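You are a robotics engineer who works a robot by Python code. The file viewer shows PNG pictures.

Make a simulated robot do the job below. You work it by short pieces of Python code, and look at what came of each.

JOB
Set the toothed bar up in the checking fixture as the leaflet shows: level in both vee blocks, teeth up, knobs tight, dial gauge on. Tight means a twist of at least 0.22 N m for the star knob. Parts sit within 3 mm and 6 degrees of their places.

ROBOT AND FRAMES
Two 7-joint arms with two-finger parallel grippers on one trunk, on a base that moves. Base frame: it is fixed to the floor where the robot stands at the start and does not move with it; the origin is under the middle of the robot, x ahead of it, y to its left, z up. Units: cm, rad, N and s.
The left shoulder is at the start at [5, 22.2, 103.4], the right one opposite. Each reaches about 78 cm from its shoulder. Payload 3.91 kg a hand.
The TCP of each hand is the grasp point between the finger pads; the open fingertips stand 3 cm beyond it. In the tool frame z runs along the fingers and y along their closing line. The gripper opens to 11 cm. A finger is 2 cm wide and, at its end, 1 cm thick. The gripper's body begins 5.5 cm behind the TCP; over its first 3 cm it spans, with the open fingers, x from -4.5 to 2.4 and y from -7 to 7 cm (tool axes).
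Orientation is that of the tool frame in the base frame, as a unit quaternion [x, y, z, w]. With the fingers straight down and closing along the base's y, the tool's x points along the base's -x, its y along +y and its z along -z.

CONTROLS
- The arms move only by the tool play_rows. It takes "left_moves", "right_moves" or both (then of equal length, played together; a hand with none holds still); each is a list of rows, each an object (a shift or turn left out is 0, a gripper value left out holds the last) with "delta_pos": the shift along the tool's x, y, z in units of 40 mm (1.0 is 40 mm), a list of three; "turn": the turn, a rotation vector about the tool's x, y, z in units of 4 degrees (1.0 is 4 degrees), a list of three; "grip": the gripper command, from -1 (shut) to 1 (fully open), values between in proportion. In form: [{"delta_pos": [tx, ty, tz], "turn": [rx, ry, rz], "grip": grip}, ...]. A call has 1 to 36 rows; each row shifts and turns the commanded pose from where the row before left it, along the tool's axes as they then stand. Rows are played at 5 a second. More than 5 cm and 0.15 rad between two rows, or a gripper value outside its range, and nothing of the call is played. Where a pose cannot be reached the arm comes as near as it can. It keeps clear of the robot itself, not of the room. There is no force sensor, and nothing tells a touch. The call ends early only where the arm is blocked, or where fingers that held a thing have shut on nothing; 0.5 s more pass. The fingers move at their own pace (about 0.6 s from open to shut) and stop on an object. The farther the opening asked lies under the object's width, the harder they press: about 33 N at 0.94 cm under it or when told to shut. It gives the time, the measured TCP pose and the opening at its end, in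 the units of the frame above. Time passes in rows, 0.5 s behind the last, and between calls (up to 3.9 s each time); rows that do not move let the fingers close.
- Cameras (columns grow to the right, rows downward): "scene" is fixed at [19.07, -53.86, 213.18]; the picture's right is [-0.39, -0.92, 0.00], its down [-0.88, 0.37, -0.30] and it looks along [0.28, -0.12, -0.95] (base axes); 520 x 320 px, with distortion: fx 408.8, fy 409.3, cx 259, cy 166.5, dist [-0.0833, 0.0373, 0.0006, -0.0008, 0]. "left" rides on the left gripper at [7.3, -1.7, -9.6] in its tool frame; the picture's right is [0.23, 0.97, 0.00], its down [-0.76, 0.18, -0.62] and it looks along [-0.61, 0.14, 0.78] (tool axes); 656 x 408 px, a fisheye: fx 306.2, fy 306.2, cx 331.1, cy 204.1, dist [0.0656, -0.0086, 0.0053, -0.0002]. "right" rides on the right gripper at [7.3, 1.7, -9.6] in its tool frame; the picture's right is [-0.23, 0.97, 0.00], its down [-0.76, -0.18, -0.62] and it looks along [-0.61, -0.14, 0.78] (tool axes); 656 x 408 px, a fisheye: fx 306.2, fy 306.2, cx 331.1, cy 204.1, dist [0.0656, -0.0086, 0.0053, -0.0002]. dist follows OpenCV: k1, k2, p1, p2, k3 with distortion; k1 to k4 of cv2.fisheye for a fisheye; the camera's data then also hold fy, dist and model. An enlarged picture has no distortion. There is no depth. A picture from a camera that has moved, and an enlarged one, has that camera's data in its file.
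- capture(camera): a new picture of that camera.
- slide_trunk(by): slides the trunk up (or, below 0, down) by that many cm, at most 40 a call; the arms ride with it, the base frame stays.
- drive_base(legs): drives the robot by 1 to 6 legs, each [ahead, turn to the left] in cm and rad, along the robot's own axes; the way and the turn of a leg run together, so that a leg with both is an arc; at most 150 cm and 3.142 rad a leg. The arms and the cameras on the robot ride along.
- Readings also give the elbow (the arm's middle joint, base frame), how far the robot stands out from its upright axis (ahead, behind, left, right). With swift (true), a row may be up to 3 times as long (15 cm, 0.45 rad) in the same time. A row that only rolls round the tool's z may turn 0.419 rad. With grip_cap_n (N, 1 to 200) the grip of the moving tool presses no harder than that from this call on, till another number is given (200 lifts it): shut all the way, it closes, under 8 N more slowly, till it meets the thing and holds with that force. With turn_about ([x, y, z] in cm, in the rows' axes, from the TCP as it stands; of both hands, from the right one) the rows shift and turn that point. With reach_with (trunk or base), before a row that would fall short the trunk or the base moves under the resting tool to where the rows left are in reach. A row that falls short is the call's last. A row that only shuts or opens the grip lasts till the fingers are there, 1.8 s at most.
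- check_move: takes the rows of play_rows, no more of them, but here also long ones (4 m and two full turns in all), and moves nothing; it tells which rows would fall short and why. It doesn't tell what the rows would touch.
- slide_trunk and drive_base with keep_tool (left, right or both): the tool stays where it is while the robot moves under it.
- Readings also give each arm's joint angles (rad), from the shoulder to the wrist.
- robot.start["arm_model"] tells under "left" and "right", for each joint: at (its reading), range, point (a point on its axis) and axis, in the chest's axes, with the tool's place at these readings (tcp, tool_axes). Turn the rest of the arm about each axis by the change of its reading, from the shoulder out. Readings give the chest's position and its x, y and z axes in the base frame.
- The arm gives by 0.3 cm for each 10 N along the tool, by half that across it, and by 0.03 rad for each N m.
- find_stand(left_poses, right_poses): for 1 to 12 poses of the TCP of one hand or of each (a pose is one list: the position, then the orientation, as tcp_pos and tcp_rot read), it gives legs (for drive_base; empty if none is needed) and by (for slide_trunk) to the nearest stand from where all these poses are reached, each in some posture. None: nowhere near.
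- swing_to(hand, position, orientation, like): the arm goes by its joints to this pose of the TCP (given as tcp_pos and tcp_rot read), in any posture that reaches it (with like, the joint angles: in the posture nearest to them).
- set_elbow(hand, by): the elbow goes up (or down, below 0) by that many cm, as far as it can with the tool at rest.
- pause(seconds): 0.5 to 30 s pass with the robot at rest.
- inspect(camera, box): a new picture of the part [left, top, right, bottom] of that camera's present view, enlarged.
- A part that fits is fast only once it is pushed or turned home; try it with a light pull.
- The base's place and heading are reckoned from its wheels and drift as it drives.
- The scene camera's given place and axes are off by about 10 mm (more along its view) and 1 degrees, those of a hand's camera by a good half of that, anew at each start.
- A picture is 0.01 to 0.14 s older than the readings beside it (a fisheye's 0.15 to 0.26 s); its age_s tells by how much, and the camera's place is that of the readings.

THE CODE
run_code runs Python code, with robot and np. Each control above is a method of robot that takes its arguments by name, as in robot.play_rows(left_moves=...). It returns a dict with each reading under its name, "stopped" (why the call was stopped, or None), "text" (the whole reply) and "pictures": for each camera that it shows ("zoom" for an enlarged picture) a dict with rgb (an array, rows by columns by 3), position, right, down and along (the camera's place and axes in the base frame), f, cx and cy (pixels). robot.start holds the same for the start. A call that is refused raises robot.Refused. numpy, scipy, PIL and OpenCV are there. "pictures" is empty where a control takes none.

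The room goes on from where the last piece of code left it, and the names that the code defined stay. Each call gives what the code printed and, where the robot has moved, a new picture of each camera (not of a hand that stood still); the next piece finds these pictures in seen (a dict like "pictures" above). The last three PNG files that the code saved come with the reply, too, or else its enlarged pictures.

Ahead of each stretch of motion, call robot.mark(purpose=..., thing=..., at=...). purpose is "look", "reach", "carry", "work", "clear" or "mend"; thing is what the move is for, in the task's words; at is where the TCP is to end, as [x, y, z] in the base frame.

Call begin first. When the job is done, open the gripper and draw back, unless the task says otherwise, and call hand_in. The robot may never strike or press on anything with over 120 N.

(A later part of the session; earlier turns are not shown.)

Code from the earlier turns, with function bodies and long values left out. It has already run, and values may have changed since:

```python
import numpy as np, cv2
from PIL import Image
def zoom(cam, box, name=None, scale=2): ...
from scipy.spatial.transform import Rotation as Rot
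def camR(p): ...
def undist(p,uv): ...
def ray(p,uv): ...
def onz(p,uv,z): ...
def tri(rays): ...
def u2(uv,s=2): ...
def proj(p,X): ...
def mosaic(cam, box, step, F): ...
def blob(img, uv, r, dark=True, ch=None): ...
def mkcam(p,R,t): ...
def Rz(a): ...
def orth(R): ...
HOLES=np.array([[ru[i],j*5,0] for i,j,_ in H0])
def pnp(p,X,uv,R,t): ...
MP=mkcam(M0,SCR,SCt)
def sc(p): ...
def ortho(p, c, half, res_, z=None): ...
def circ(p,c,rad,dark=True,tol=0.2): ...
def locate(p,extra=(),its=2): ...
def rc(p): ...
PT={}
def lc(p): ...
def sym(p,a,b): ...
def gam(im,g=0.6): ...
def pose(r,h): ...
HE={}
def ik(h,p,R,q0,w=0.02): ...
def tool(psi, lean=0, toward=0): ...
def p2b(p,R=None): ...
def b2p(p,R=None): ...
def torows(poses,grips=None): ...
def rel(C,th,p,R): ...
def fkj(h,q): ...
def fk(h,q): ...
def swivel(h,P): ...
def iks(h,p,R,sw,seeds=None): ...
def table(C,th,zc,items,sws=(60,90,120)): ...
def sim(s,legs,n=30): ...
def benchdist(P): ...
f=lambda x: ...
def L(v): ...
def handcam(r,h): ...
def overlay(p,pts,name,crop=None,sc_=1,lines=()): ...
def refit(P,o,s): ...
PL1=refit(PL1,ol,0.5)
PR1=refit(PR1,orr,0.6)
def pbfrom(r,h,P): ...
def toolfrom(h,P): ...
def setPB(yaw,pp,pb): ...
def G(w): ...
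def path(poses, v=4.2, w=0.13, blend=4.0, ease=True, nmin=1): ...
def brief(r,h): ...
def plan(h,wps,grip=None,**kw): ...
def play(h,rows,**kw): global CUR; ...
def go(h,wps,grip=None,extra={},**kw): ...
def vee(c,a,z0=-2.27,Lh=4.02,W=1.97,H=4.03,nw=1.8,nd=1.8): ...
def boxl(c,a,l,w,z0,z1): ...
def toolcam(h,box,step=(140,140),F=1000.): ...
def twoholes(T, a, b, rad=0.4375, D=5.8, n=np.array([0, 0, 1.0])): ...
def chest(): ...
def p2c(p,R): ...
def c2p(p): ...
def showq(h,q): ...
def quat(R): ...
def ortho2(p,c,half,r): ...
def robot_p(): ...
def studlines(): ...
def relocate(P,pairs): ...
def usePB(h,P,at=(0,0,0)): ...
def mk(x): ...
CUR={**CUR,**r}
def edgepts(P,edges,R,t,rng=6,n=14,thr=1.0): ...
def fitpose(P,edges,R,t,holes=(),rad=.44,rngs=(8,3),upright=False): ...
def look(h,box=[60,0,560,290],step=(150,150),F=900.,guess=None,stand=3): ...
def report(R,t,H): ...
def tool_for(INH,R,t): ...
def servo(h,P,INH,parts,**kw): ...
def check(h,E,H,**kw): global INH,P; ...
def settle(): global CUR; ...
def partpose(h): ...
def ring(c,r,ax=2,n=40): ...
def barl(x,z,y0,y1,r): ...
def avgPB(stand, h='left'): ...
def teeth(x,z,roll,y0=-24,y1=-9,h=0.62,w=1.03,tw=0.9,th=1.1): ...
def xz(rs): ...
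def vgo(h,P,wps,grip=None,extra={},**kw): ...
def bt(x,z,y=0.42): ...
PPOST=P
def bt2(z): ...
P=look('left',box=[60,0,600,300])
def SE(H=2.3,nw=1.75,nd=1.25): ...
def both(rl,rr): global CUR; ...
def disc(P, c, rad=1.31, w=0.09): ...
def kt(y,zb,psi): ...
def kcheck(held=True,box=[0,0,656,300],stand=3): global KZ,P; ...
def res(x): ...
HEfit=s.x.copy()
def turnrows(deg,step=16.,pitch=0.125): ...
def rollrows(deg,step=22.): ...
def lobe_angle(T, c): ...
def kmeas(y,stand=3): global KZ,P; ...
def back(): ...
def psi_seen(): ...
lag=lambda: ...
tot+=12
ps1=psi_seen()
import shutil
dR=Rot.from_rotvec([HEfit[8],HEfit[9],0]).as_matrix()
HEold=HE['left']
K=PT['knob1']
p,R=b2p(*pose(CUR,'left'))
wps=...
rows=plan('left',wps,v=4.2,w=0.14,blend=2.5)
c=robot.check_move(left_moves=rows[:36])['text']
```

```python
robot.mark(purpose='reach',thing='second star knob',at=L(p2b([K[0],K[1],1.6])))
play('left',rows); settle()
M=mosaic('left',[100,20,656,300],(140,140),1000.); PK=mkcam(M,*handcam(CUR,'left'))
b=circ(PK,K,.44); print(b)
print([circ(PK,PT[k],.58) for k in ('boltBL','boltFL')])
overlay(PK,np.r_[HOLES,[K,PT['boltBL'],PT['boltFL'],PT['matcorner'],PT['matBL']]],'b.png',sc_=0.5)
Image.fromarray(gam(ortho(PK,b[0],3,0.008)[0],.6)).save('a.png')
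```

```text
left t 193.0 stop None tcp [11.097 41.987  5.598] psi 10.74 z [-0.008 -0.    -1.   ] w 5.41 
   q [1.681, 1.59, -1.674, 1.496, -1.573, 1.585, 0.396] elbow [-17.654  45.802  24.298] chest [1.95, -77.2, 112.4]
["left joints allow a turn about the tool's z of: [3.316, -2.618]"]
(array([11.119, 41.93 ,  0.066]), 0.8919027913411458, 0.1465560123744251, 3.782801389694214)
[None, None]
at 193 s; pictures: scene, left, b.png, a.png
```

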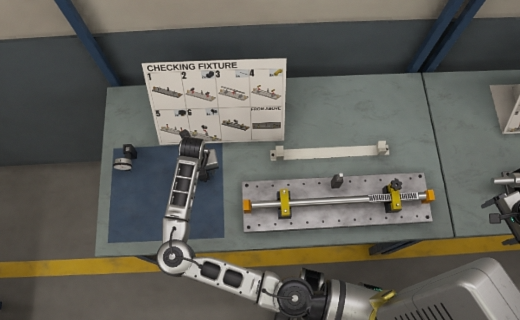

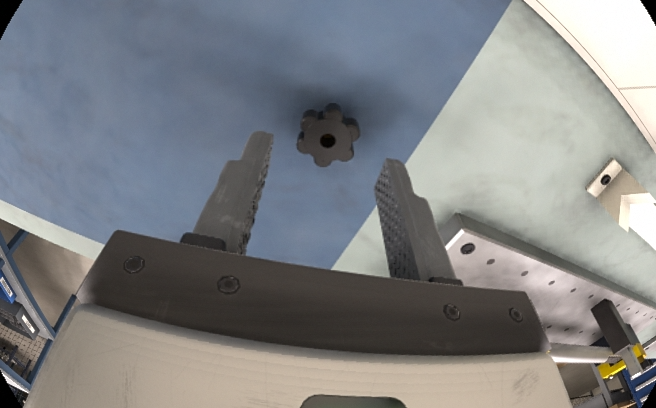

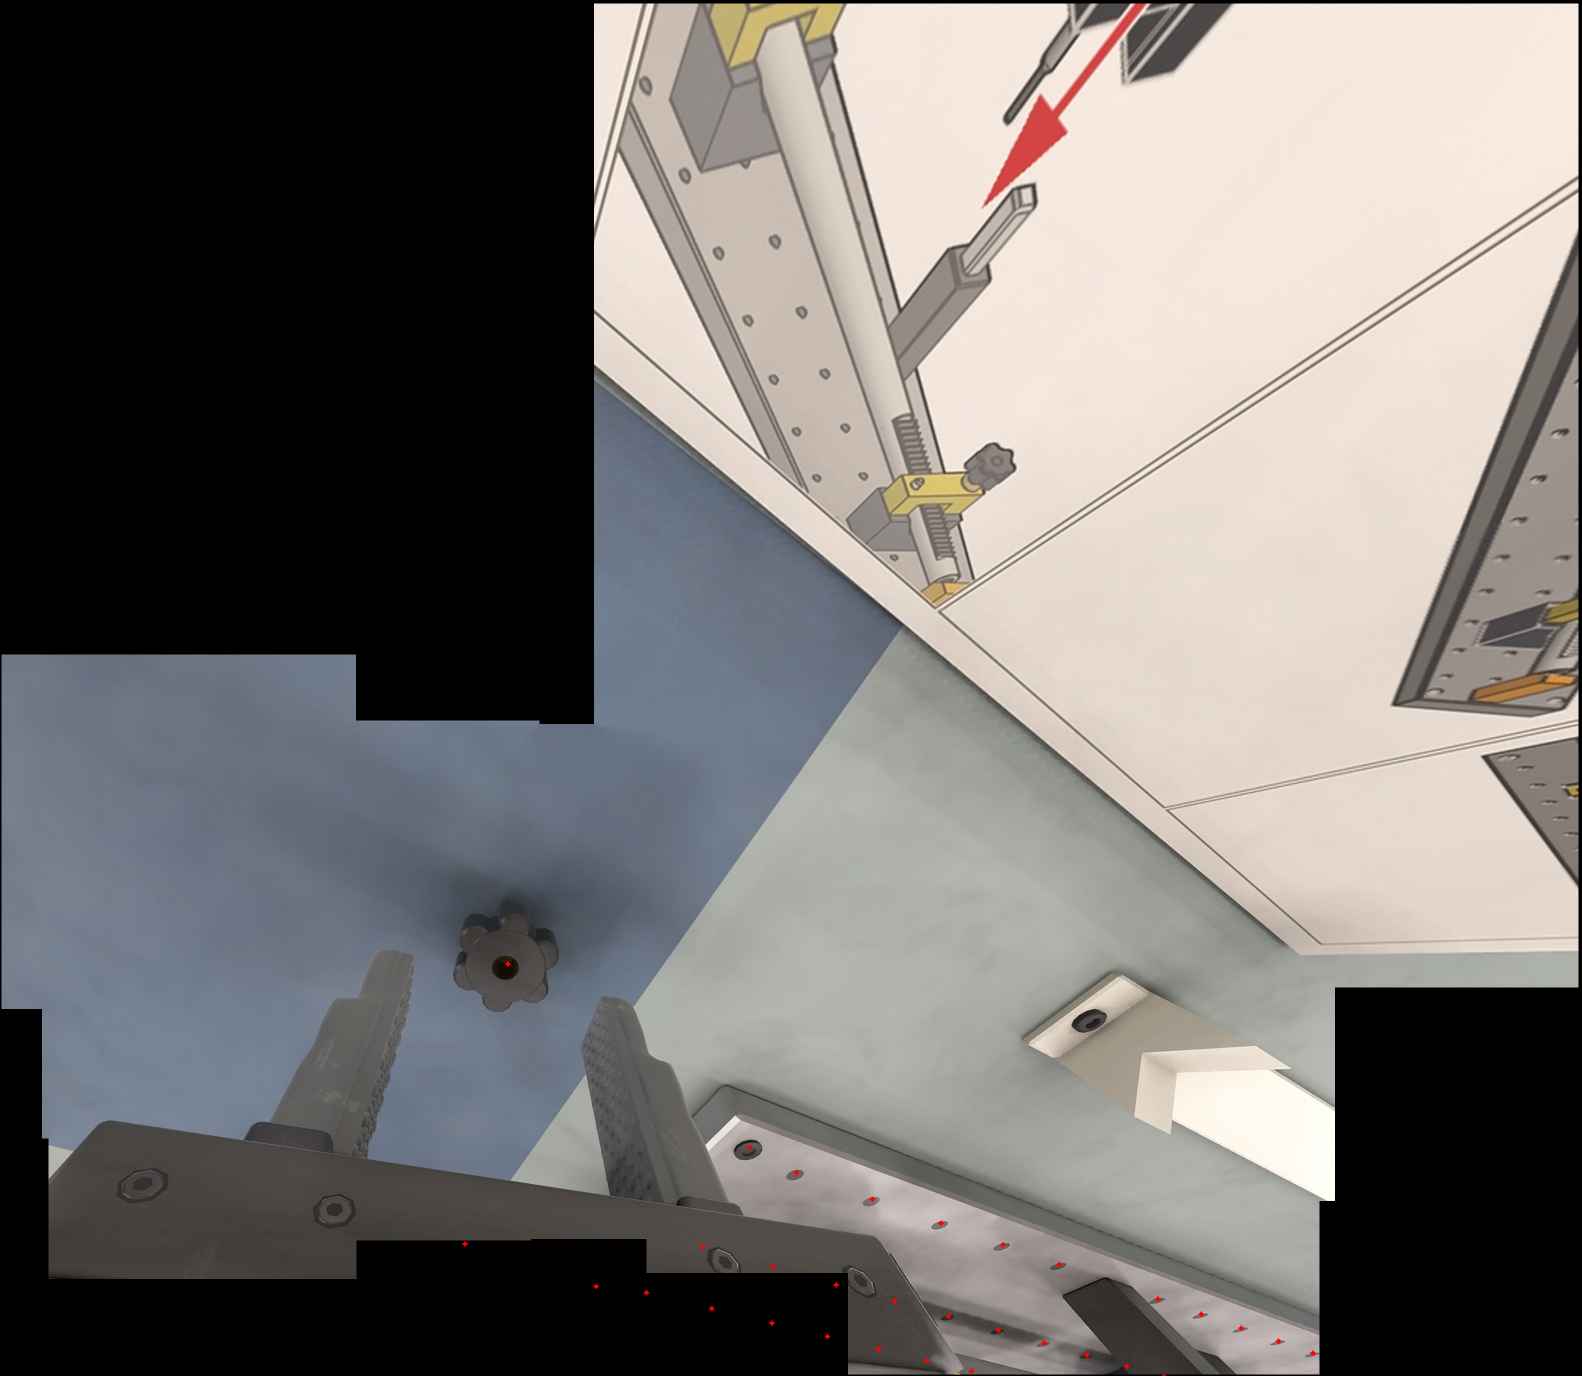

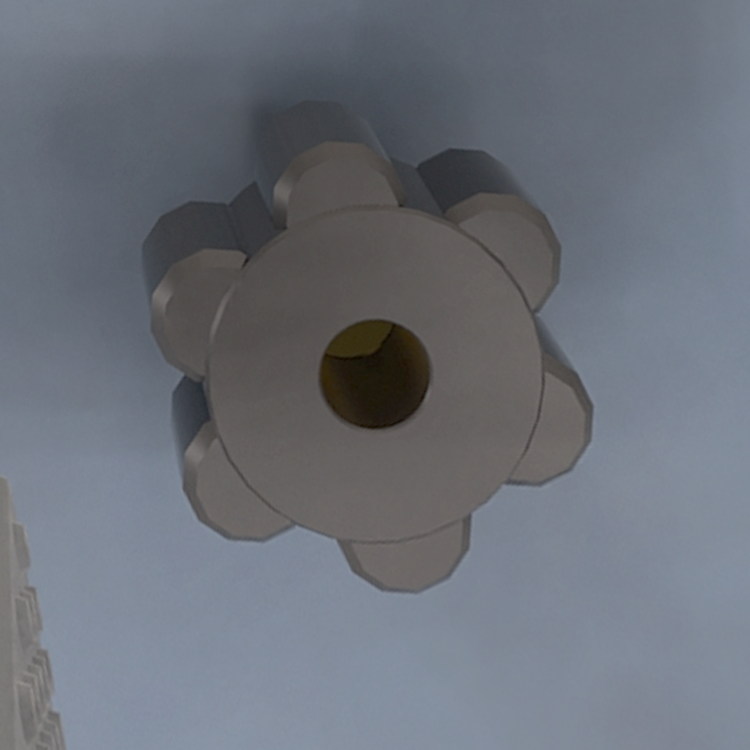

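```python
P,X,U,e=locate(PK,[(K,.44)],3); print(len(X),e.std(),toolfrom('left',P)[0])
vgo('left',P,[(K+[0,0,1.57],tool(11.3))],v=1.6); settle()
T=toolcam('left',[260,110,400,250],F=1300.); b=circ(T,np.array([0,0,1.57]),.44); print(b)
if b is not None and np.linalg.norm(b[0][:2])<0.35:
    play('left',[{'grip':-1}])
    if abs(CUR['left_gripper_width']-3.25)<0.12:
        KIN=np.array([b[0][0],0,1.57]); p,R=b2p(*pose(CUR,'left'))
        robot.mark(purpose='carry',thing='second star knob',at=L(p2b(kt(17,6.74,90)[0])))
        wps=[(p+[0,0,7],R),([8,32,15],tool(40)),([3.1,17.5,15],tool(86)),kt(17,8.3,89)]
        print(robot.check_move(left_moves=plan('left',wps,v=4,blend=2.5)+[{'turn':[0,0,40]},{'turn':[0,0,41]}])['text'])
        go('left',wps,v=4,blend=2.5); settle(); kcheck()
        im=gam(ortho(KZ,circ(KZ,KIN,.44)[0],2,0.005)[0],.6); cv2.circle(im,(int(399.5*16),int(399.5*16)),int(1.32/0.005*16),(0,255,0),1,cv2.LINE_AA,4); Image.fromarray(im).save('b.png')
```

```text
15 0.24378702461979765 [11.268 41.997  5.509]
left t 194.6 stop None tcp [11.135 41.905  1.688] psi 11.66 z [ 0.006 -0.    -1.   ] w 5.41 
   q [1.602, 1.592, -1.724, 1.501, -1.564, 1.442, 0.415] elbow [-17.185  45.696  24.318] chest [1.96, -77.2, 112.4]
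["left joints allow a turn about the tool's z of: [3.316, -2.443]"]
(array([ 0.019, -0.026,  1.57 ]), 0.8892095514933268, 0.18107880031576132, 4.3311896324157715)
left t 196.1 stop None tcp [11.132 41.914  1.688] psi 11.66 z [ 0.006 -0.    -1.   ] w 3.22 
   q [1.602, 1.592, -1.724, 1.501, -1.564, 1.442, 0.415] elbow [-17.185  45.696  24.318] chest [1.96, -77.2, 112.4]
["left joints allow a turn about the tool's z of: [3.316, -2.443]"]
every row is in reach
left t 199.4 stop None tcp [ 2.907 16.91  12.048] psi 89.28 z [-0.003 -0.    -1.   ] w 3.22 
   q [1.808, 1.316, -1.583, 2.155, -1.396, 1.719, 2.71] elbow [-10.137  42.545  26.728] chest [1.97, -77.29, 112.39]
["left joints allow a turn about the tool's z of: [5.585, -0.175]"]
   rows 14 err [ 0.008 -0.071 -0.172] [-0.025  0.16   0.276]
plate holes 9 rms 0.14 tcp seen [ 2.931 16.914 12.178] minus read [-0.131 -0.007 -0.07 ] [-0.028  0.008 -0.089]
in hand (array([-0.002,  0.047,  1.57 ]), 0.91) knob bottom [ 2.966 16.907  8.258] axis [-0.003 -0.001 -1.   ] psi 89.03
at 200 s; pictures: scene, left, a.png, b.png
```

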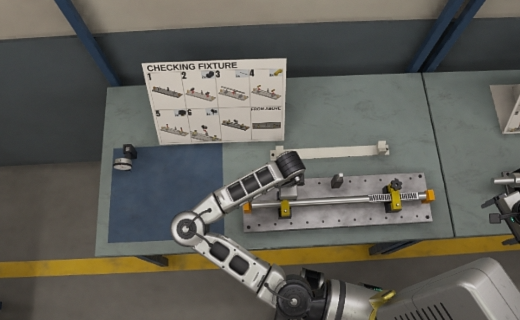

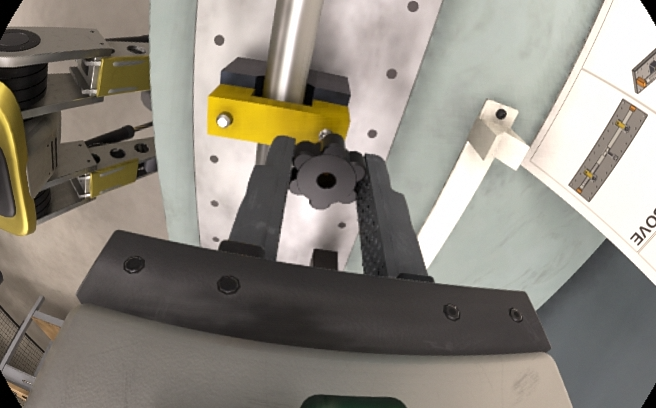

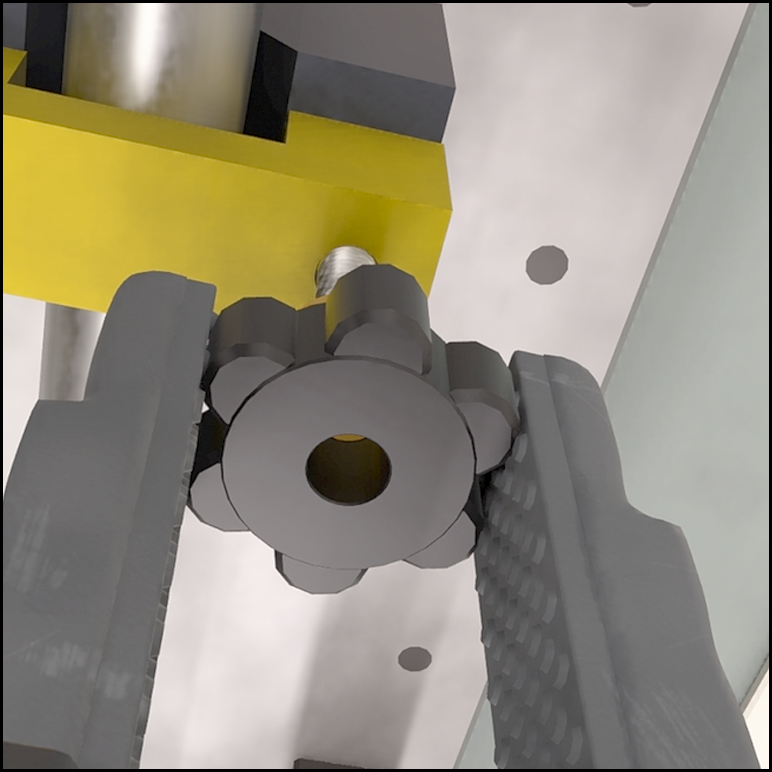

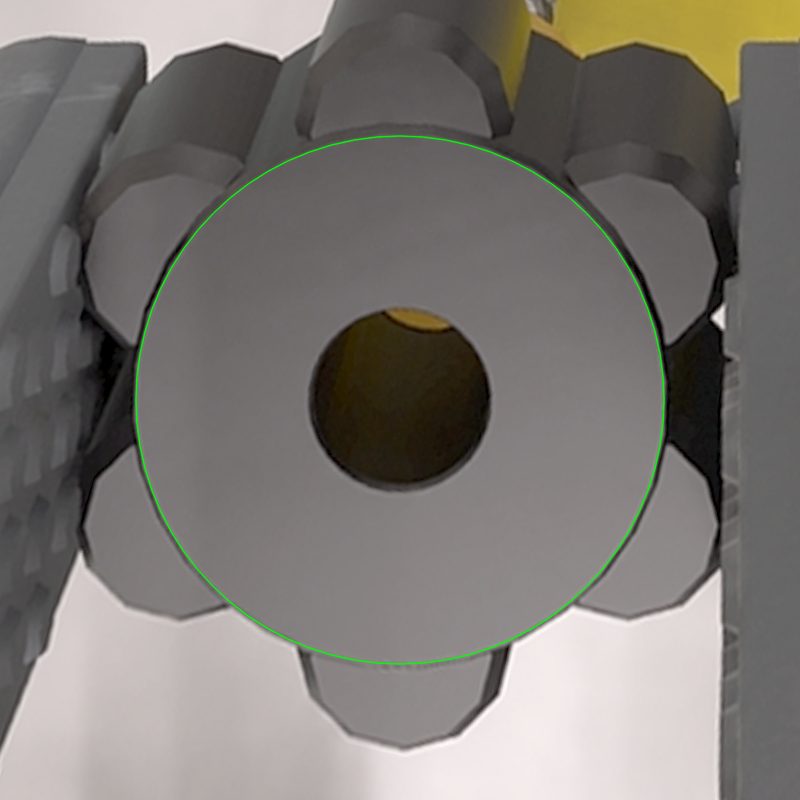

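```python
KIN=np.array([0.0,0.045,1.57])
play('left',torows([toolfrom('left',P)]+[kt(17,z,95) for z in (8.05,7.8,7.5,7.15,6.83,6.58)])); settle()
kb=kcheck()
if abs(kb[2]-6.74)<0.08:
    robot.mark(purpose='work',thing='second star knob',at=L(p2b(kt(17,6.25,90)[0])))
    play('left',turnrows(40,8.4)+rollrows(284,18)); settle(); g2=kmeas(17)
```

```text
left t 201.2 stop None tcp [ 2.885 17.008 10.688] psi 95.01 z [-0.003  0.002 -1.   ] w 3.23 
   q [1.772, 1.325, -1.597, 2.171, -1.435, 1.684, 2.81] elbow [-10.3    42.152  26.088] chest [1.95, -77.31, 112.39]
["left joints allow a turn about the tool's z of: [5.76, -0.175]"]
plate holes 9 rms 0.11 tcp seen [ 2.872 16.969 10.602] minus read [-0.019 -0.052 -0.086] [-0.149 -0.06  -0.212]
in hand (array([-0.007,  0.045,  1.57 ]), 0.91) knob bottom [ 2.908 16.965  6.682] axis [-0.002 -0.    -1.   ] psi 94.79
left t 206.7 stop None tcp [ 2.853 17.071 10.538] psi 131.08 z [ 0.  0. -1.] w 3.21 
   q [1.714, 1.325, -1.541, 2.171, -1.445, 1.691, -2.838] elbow [-10.29   42.123  25.848] chest [1.95, -77.22, 112.53]
["left joints allow a turn about the tool's z of: [0.175, -5.76]"]
plate holes 11 rms 0.06 tcp seen [ 2.894 16.95  10.498] minus read [ 0.038 -0.112 -0.04 ] [ 0.029  0.051 -0.034]
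knob top z 8.982 gap 0.362 miss 0.004 in hand [0.032 0.037 1.516] psi 131.05
at 207 s; pictures: scene, left, a.png
```

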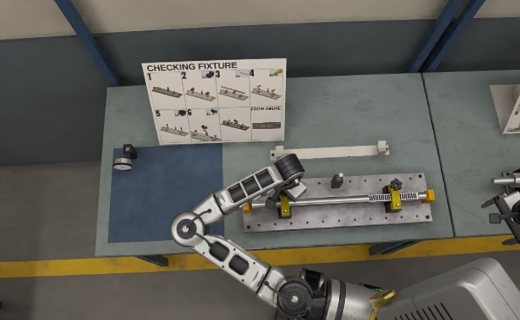

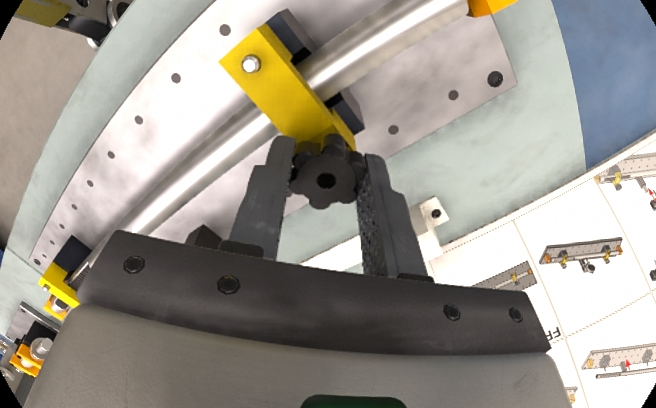

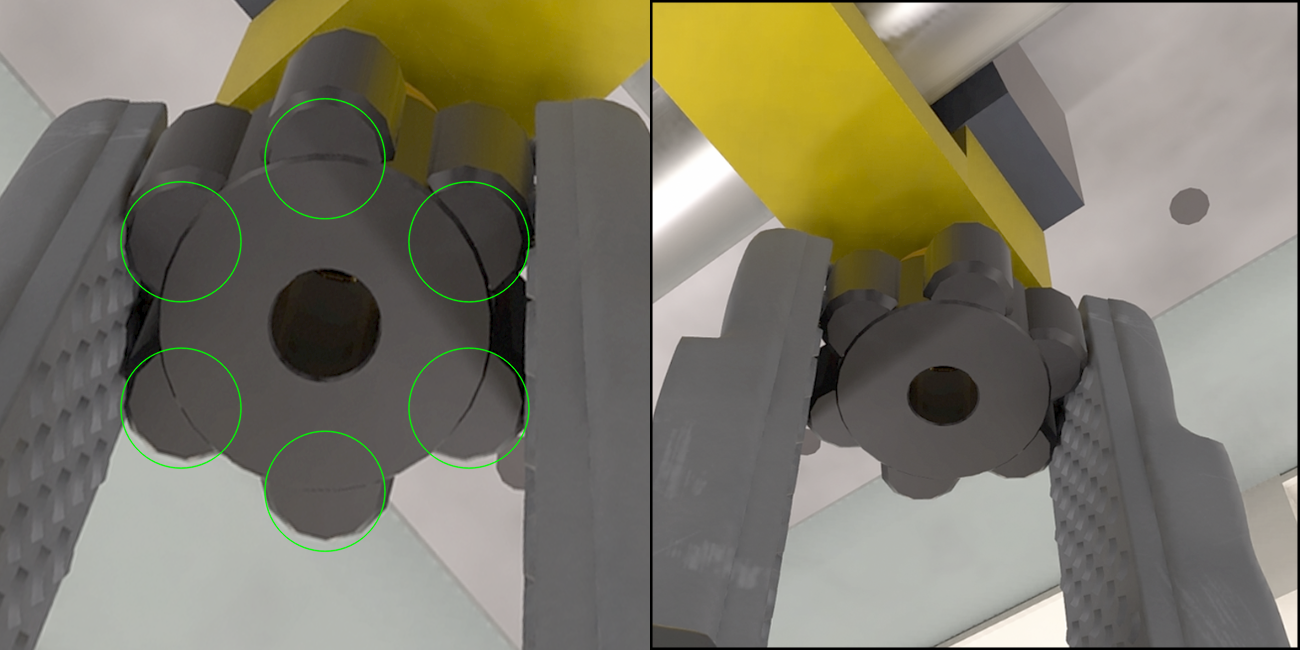

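```python
ok=True
for i in range(3):
    r=play('left',[{'grip':G(4.7)},{'delta_pos':[0,0,0.104/4],'turn':[0,0,-2]}]+rollrows(-292)+[{'grip':-1}]+rollrows(300),grip_cap_n=26)
    if r['stopped'] or CUR['left_gripper_width']>3.35: ok=False; break
settle(); g2=kmeas(17)
if ok and g2>0.01:
    play('left',[{'grip':G(4.7)},{'delta_pos':[0,0,0.06/4],'turn':[0,0,-2]}]+rollrows(-292)+[{'grip':-1}]+rollrows(215,20)); tot=215; settle(); g2=kmeas(17)
    lag=lambda: (psi_seen()-(71.0-tot)+180)%360-180
    print('lag',lag())
```

```text
left t 215.4 stop None tcp [ 2.809 17.077 10.338] psi 130.99 z [ 0.002 -0.001 -1.   ] w 3.24 
   q [1.695, 1.33, -1.524, 2.176, -1.45, 1.693, -2.838] elbow [-10.354  42.281  25.448] chest [2.01, -77.12, 112.47]
["left joints allow a turn about the tool's z of: [0.175, -5.76]"]
left t 224.0 stop None tcp [ 2.818 17.049 10.168] psi 130.99 z [ 0.  0. -1.] w 3.24 
   q [1.676, 1.332, -1.506, 2.176, -1.456, 1.691, -2.84] elbow [-10.611  42.353  25.628] chest [2.02, -77.12, 112.52]
["left joints allow a turn about the tool's z of: [0.175, -5.76]"]
left t 232.1 stop None tcp [ 2.891 17.021 10.178] psi 130.99 z [ 0.  0. -1.] w 3.24 
   q [1.693, 1.326, -1.524, 2.173, -1.452, 1.691, -2.84] elbow [-10.307  42.234  25.218] chest [2.01, -77.12, 112.47]
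["left joints allow a turn about the tool's z of: [0.175, -5.76]"]
plate holes 11 rms 0.05 tcp seen [ 2.9   16.943 10.223] minus read [ 0.009 -0.078  0.045] [ 0.021 -0.021  0.055]
knob top z 8.665 gap 0.045 miss 0.001 in hand [0.043 0.037 1.558] psi 131.04
left t 240.2 stop None tcp [ 2.758 16.976 10.078] psi -143.98 z [-0.002 -0.001 -1.   ] w 3.24 
   q [1.74, 1.33, -1.58, 2.175, -1.447, 1.677, -1.36] elbow [-10.5    42.306  25.748] chest [2.01, -77.12, 112.51]
["left joints allow a turn about the tool's z of: [1.571, -4.363]"]
plate holes 7 rms 0.05 tcp seen [ 2.927 16.967 10.163] minus read [ 0.168 -0.009  0.085] [ 0.1   -0.021 -0.077]
knob top z 8.579 gap -0.041 miss 0.004 in hand [0.001 0.038 1.584] psi -144.06
lag -0.06133147886279744
at 241 s; pictures: scene, left, a.png
```

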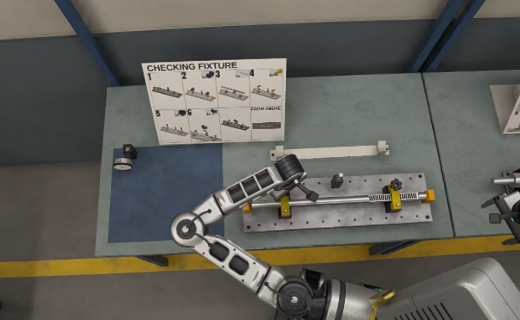

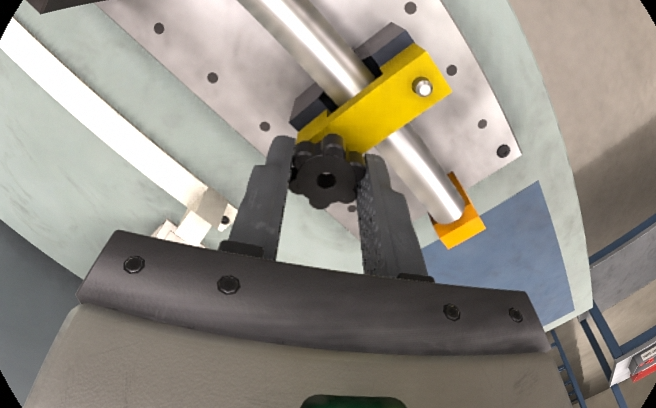

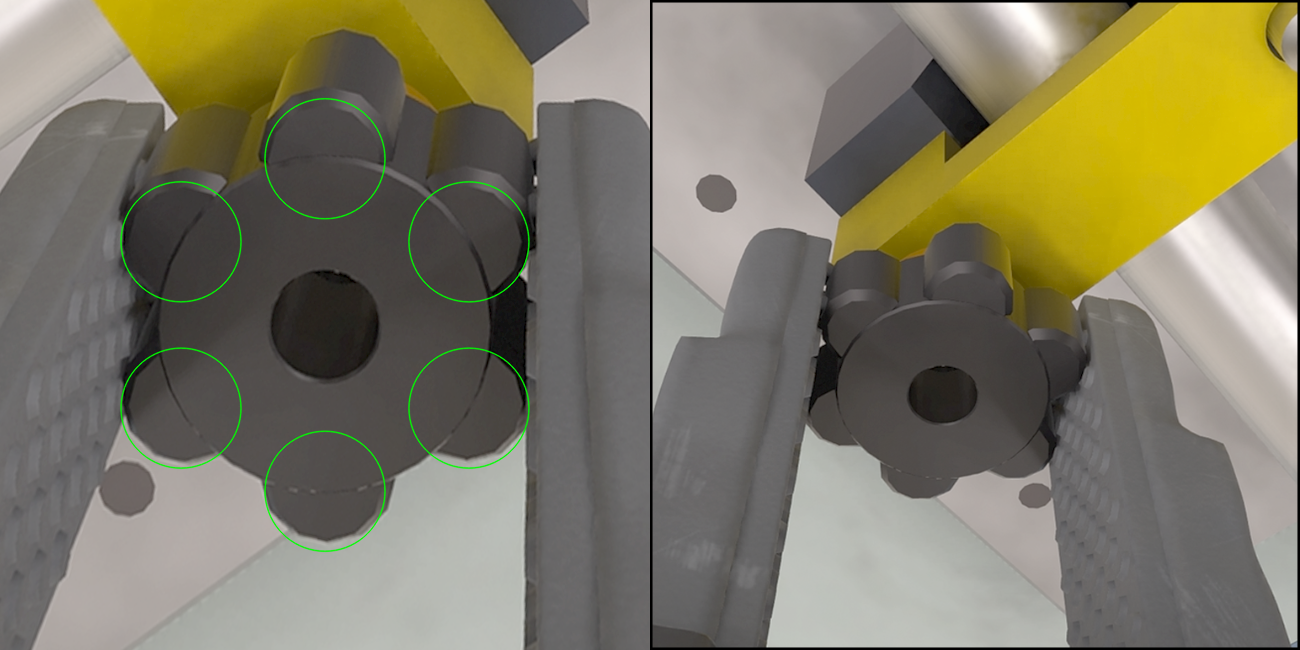

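```python
play('left',rollrows(34,7)); tot+=34; settle(); g2=kmeas(17,None); print('lag',lag())
while lag()<0.75 and CUR['left_gripper_width']<3.42 and tot<280:
    play('left',rollrows(15,6)); tot+=15; settle(); g2=kmeas(17,None); print('tot',tot,'lag',lag())
# the gauge, from earlier pictures
ims=[]
for Q_ in (MP,PR1,PL1):
    u=proj(Q_,[17,66,5])[0]; hw=int(9*Q_['f']/((np.array([17,66,5])-Q_['position'])@Q_['along']))
    ims.append(cv2.resize(overlay(Q_,[],None,crop=(u[0]-hw,u[1]-hw,u[0]+hw,u[1]+hw),sc_=300/hw,lines=boxl((20.48,65.98),0,2.7,2.7,1.2,4.7)),(600,600)))
Image.fromarray(np.hstack(ims)).save('b.png')
```

```text
left t 242.1 stop None tcp [ 2.812 16.973 10.078] psi -176.75 z [-0.002  0.002 -1.   ] w 3.26 
   q [1.705, 1.328, -1.541, 2.173, -1.452, 1.686, -1.93] elbow [-10.473  42.695  25.618] chest [2.01, -77.13, 112.51]
["left joints allow a turn about the tool's z of: [1.047, -4.887]"]
plate holes 11 rms 0.18 tcp seen [ 2.951 16.969 10.155] minus read [ 0.139 -0.004  0.077] [-0.045  0.022 -0.042]
knob top z 8.584 gap -0.036 miss 0.002 in hand [0.049 0.033 1.571] psi -176.90
lag 1.0967610565911343
at 243 s; pictures: scene, left, a.png, b.png
```

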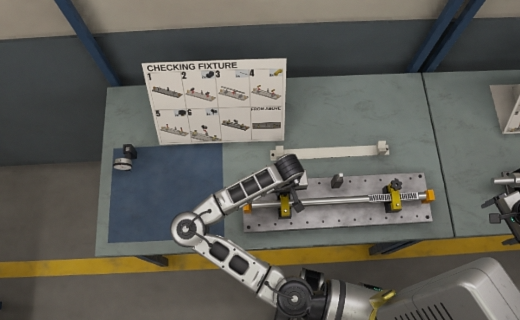

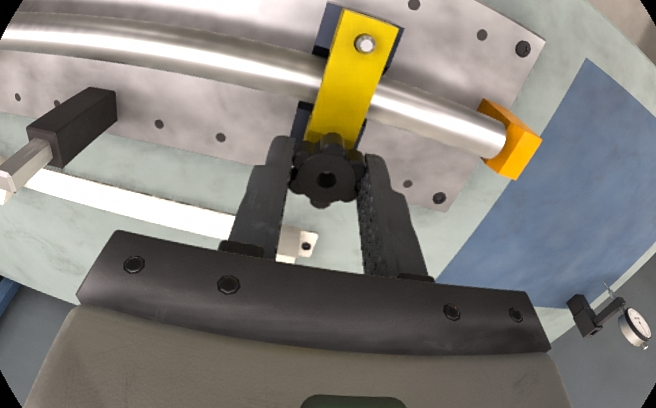

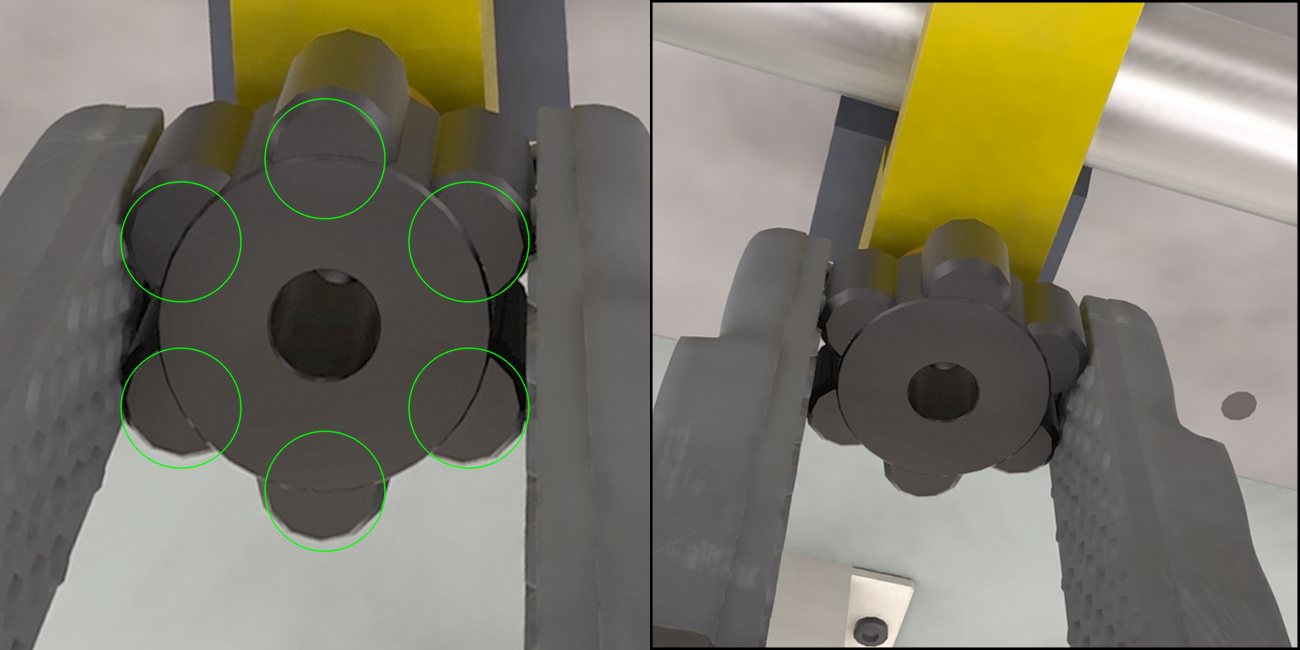

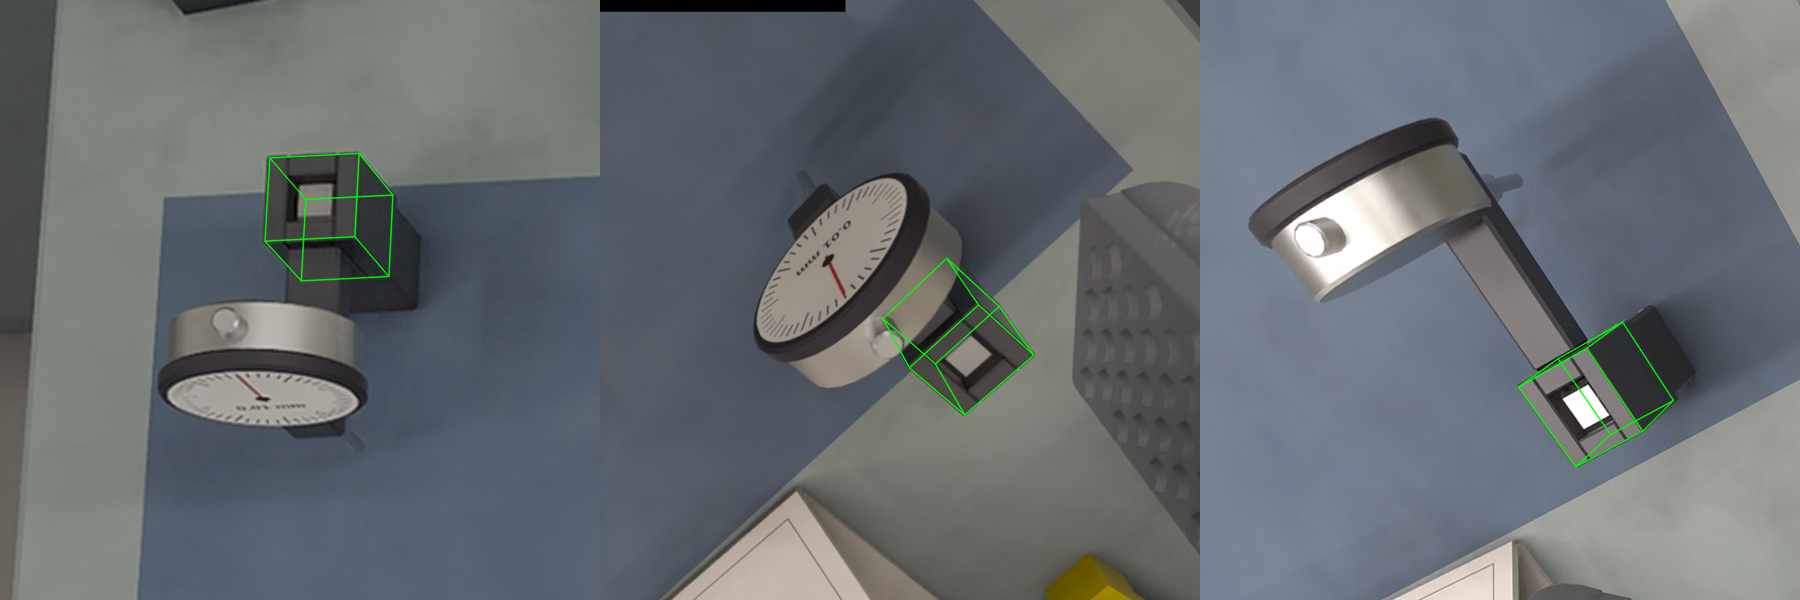

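```python
ps1=psi_seen()
robot.mark(purpose='clear',thing='second star knob',at=L(p2b([2.9,17,17])))
play('left',[{'grip':G(5.2)}],grip_cap_n=200); settle(); g2=kmeas(17); print('spring back deg',ps1-psi_seen(),'Nm',np.radians(ps1-psi_seen())/0.03)
def view(Pc,c,half,n=900,up=(0,0,1)):
    # re-aim a picture at c, upright
    d=np.array(c,float)-Pc['position']; dist=np.linalg.norm(d); d/=dist; r_=np.cross(d,up); r_/=np.linalg.norm(r_); dn=np.cross(d,r_)
    V=dict(position=Pc['position'],right=r_,down=dn,along=d,f=n/2*dist/half,cx=(n-1)/2,cy=(n-1)/2)
    g=(np.arange(n)-V['cx'])/V['f']; A,B=np.meshgrid(g,g); X=Pc['position']+d+A[...,None]*r_+B[...,None]*dn
    uv=proj(Pc,X.reshape(-1,3)).reshape(n,n,2).astype(np.float32); V['rgb']=cv2.remap(Pc['rgb'],uv[...,0],uv[...,1],cv2.INTER_CUBIC); return V
Z=mkcam(zoom('left',[560,270,656,366]),camR(P),P['position']); VG=view(Z,[17,66,4.5],8)
overlay(VG,[],'a.png',lines=boxl((20.48,65.98),0,2.7,2.7,1.2,4.7))
Z=mkcam(zoom('left',[0,70,140,210]),camR(P),P['position']); VP=view(Z,[6.25,0,6],6)
overlay(VP,[],'b.png',lines=boxl((6.25,0),0,2.6,2.6,0,6.9)+boxl((6.25,0),0,1.4,1.4,6.9,10.3))
VP2=view(PPOST,[6.25,0,6],5)
overlay(VP2,[],'c.png',lines=boxl((6.25,0),0,2.6,2.6,0,6.9)+boxl((6.25,0),0,1.4,1.4,6.9,10.3));
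```

```text
left t 243.9 stop None tcp [ 2.746 16.951 10.028] psi -178.03 z [-0.002  0.002 -1.   ] w 5.16 
   q [1.703, 1.328, -1.541, 2.175, -1.454, 1.684, -1.951] elbow [-10.473  42.695  25.618] chest [1.99, -77.12, 112.51]
["left joints allow a turn about the tool's z of: [1.047, -4.887]"]
plate holes 11 rms 0.2 tcp seen [ 2.882 16.955 10.096] minus read [ 0.016  0.016 -0.002] [-0.044 -0.081 -0.116]
knob top z 8.587 gap -0.033 miss 0.004 in hand [-0.02   0.045  1.509] psi -178.01
spring back deg 1.1105417148210392 Nm 0.6460869801457015
at 244 s; pictures: scene, left, a.png, b.png, c.png
```

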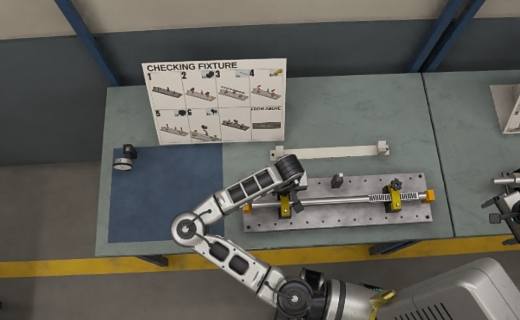

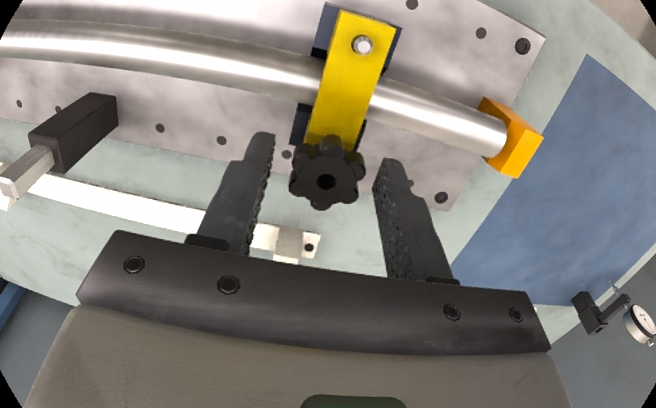

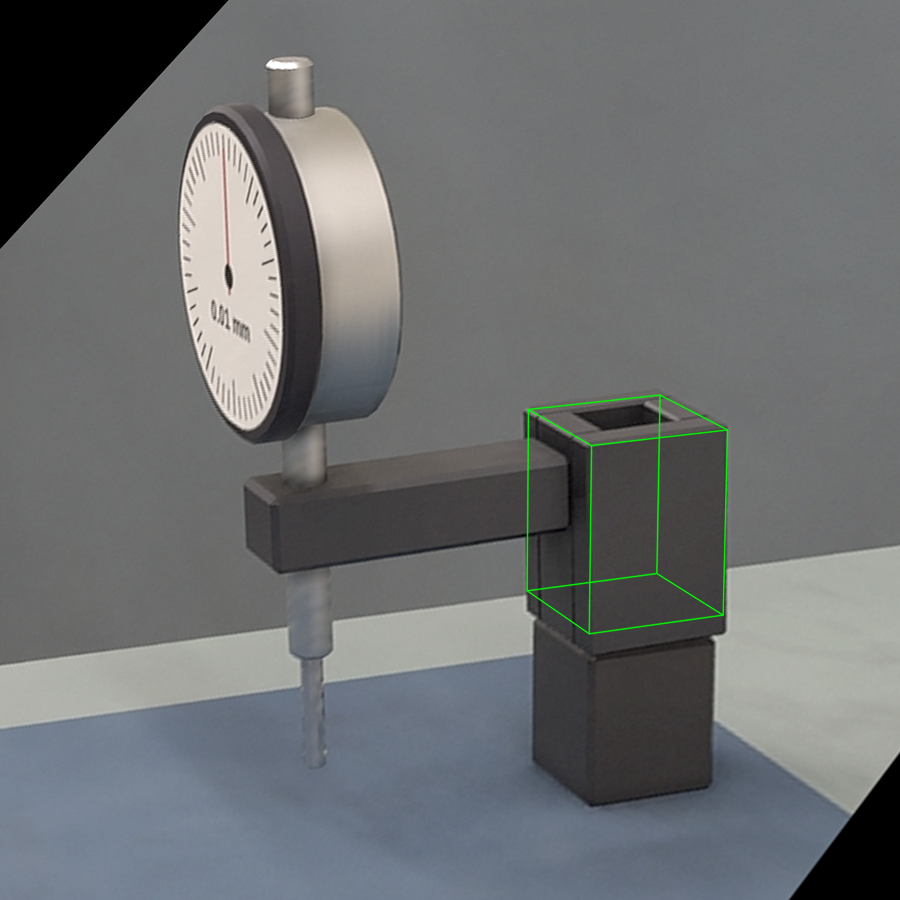

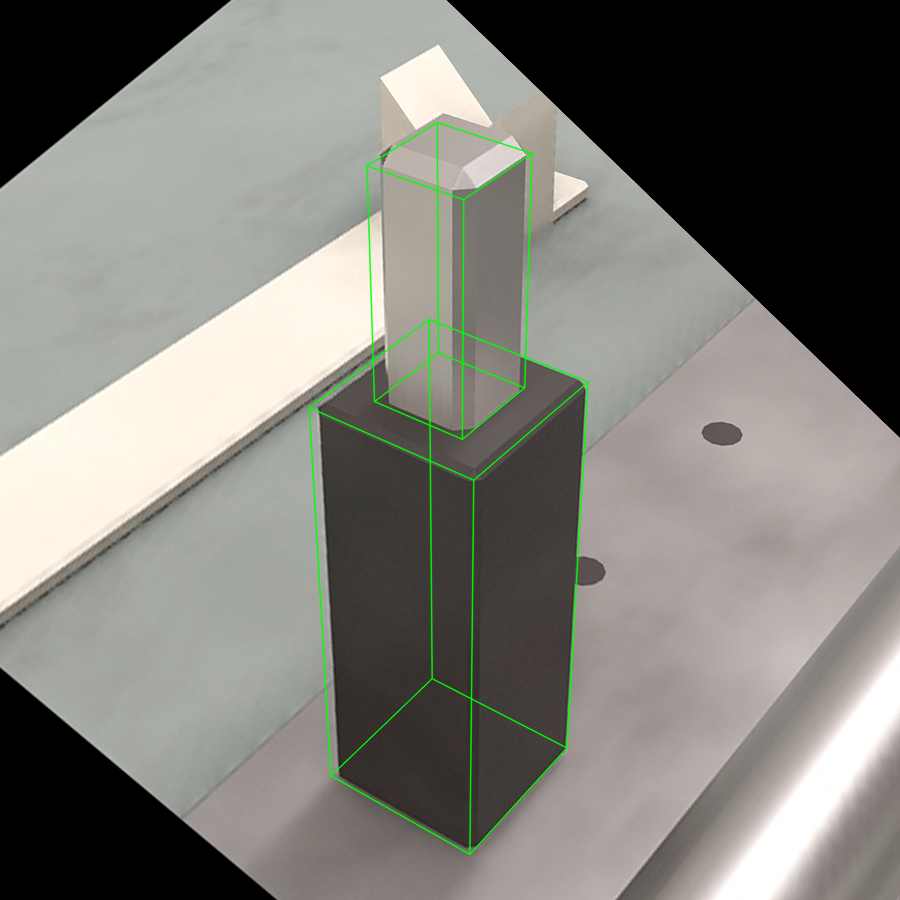

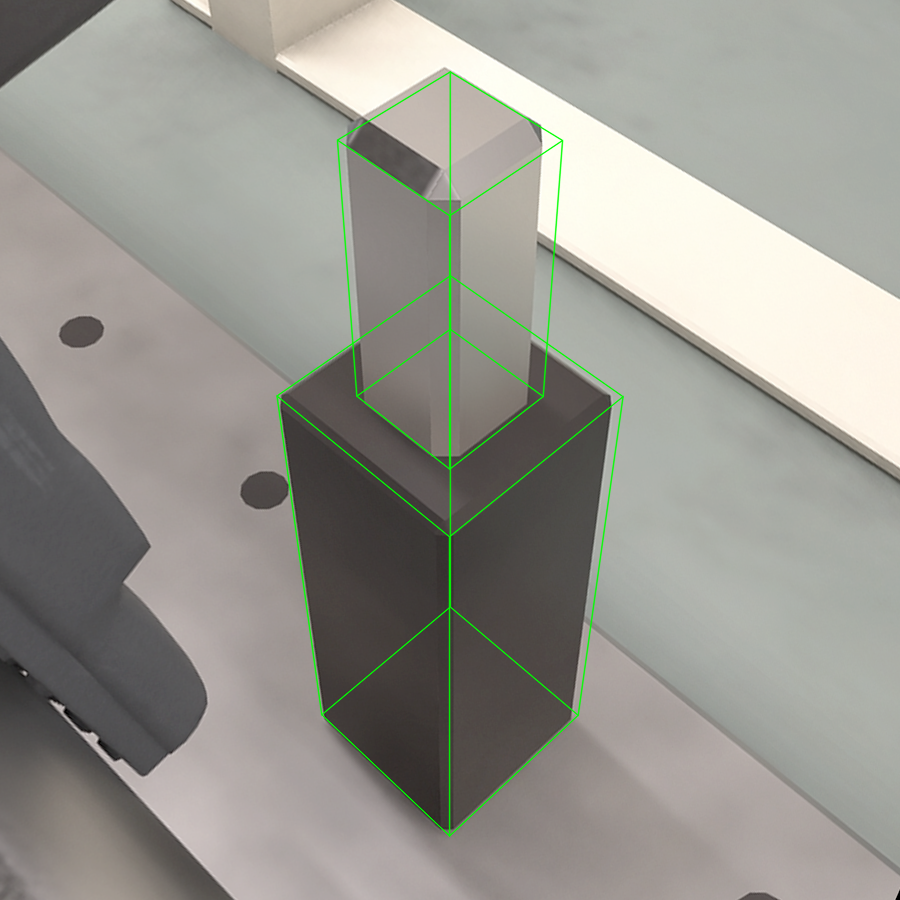

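```python
avgPB(3)
wl_=mkcam(zoom('left',[150,0,656,300]),camR(P),P['position'])
wr_=mkcam(zoom('right',[0,0,400,300]),*handcam(CUR,'right'))
s0=robot_p(); print(s0)
def rc_(r,z): a=np.linspace(-1.7,1.7,40)+s0[2]; return np.c_[s0[0]+r*np.cos(a),s0[1]+r*np.sin(a),np.full(40,z)]
def front(Pc,ls): return [l[(l-Pc['position'])@Pc['along']>2] for l in ls if ((l-Pc['position'])@Pc['along']>2).sum()>1]
ls=[rc_(r,-3.5) for r in (16,20,24)]
overlay(wl_,[],'a.png',sc_=1.6,lines=front(wl_,ls)); overlay(wr_,[],'b.png',sc_=1.6,lines=front(wr_,ls))
z=sc(zoom('scene',[270,230,440,320])); overlay(z,[],'c.png',sc_=2,lines=ls)
pg,Rg=p2b([20.48,65.98,5.4],tool(0)); pp,_=p2b([6.2,0,11.7],tool(0))
print(robot.find_stand(left_poses=[L(pg)+quat(Rg),L(pg+[0,0,7])+quat(Rg),L(pp)+quat(Rg),L(pp+[0,0,7])+quat(Rg)])['text'])
```

```text
[-18.77 -18.9  -18.57 -18.55 -18.67 -18.68 -18.64 -18.55 -18.62 -18.61 -18.68 -18.7  -18.67 -18.68 -18.58 -18.63 -18.75 -18.69 -18.65 -18.69 -18.61 -18.61
 -18.75 -18.55 -18.62 -18.55 -18.68 -18.56 -18.44 -18.62 -18.71 -18.58 -18.54] [ 39.416 -87.865  88.004] [array([-0.19, -0.04,  0.01]), array([-0.15,  0.  , -0.01]), array([0.06, 0.07, 0.04]), array([ 0.09, -0.07, -0.06]), array([ 0.03,  0.05, -0.06]), array([-0.12, -0.01, -0.02]), array([0.03, 0.  , 0.02]), array([ 0.12,  0.02, -0.03]), array([ 0.15, -0.11,  0.15]), array([-0.  ,  0.04, -0.02]), array([-0.04,  0.11, -0.09]), array([-0.03, -0.  ,  0.08]), array([ 0.01, -0.05,  0.05]), array([ 0.16, -0.04,  0.07]), array([-0.01,  0.05, -0.1 ]), array([-0.07,  0.06, -0.04]), array([ 0.06, -0.06, -0.03]), array([-0.03, -0.02,  0.01]), array([-0., -0.,  0.]), array([0.05, 0.02, 0.03]), array([ 0.08, -0.01,  0.03]), array([-0.09, -0.09, -0.09]), array([-0.05, -0.04,  0.07]), array([-0.06, -0.02,  0.08]), array([-0.01,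 -0.07, -0.09]), array([ 0.  , -0.07, -0.09]), array([0.05, 0.08, 0.04]), array([ 0.14, -0.  ,  0.07]), array([0.03, 0.04, 0.08]), array([-0.03,  0.1 ,  0.04]), array([-0.  ,  0.07, -0.05]), array([-0.16,  0.  , -0.09]), array([-0.01, -0.02,  0.  ])]
[-38.459  -2.14   -0.308]
legs: [[0.0, -1.571], [-22.5, 0.0], [0.0, 1.309]]
by: 0.0
at 244 s; pictures: scene, a.png, b.png, c.png
```

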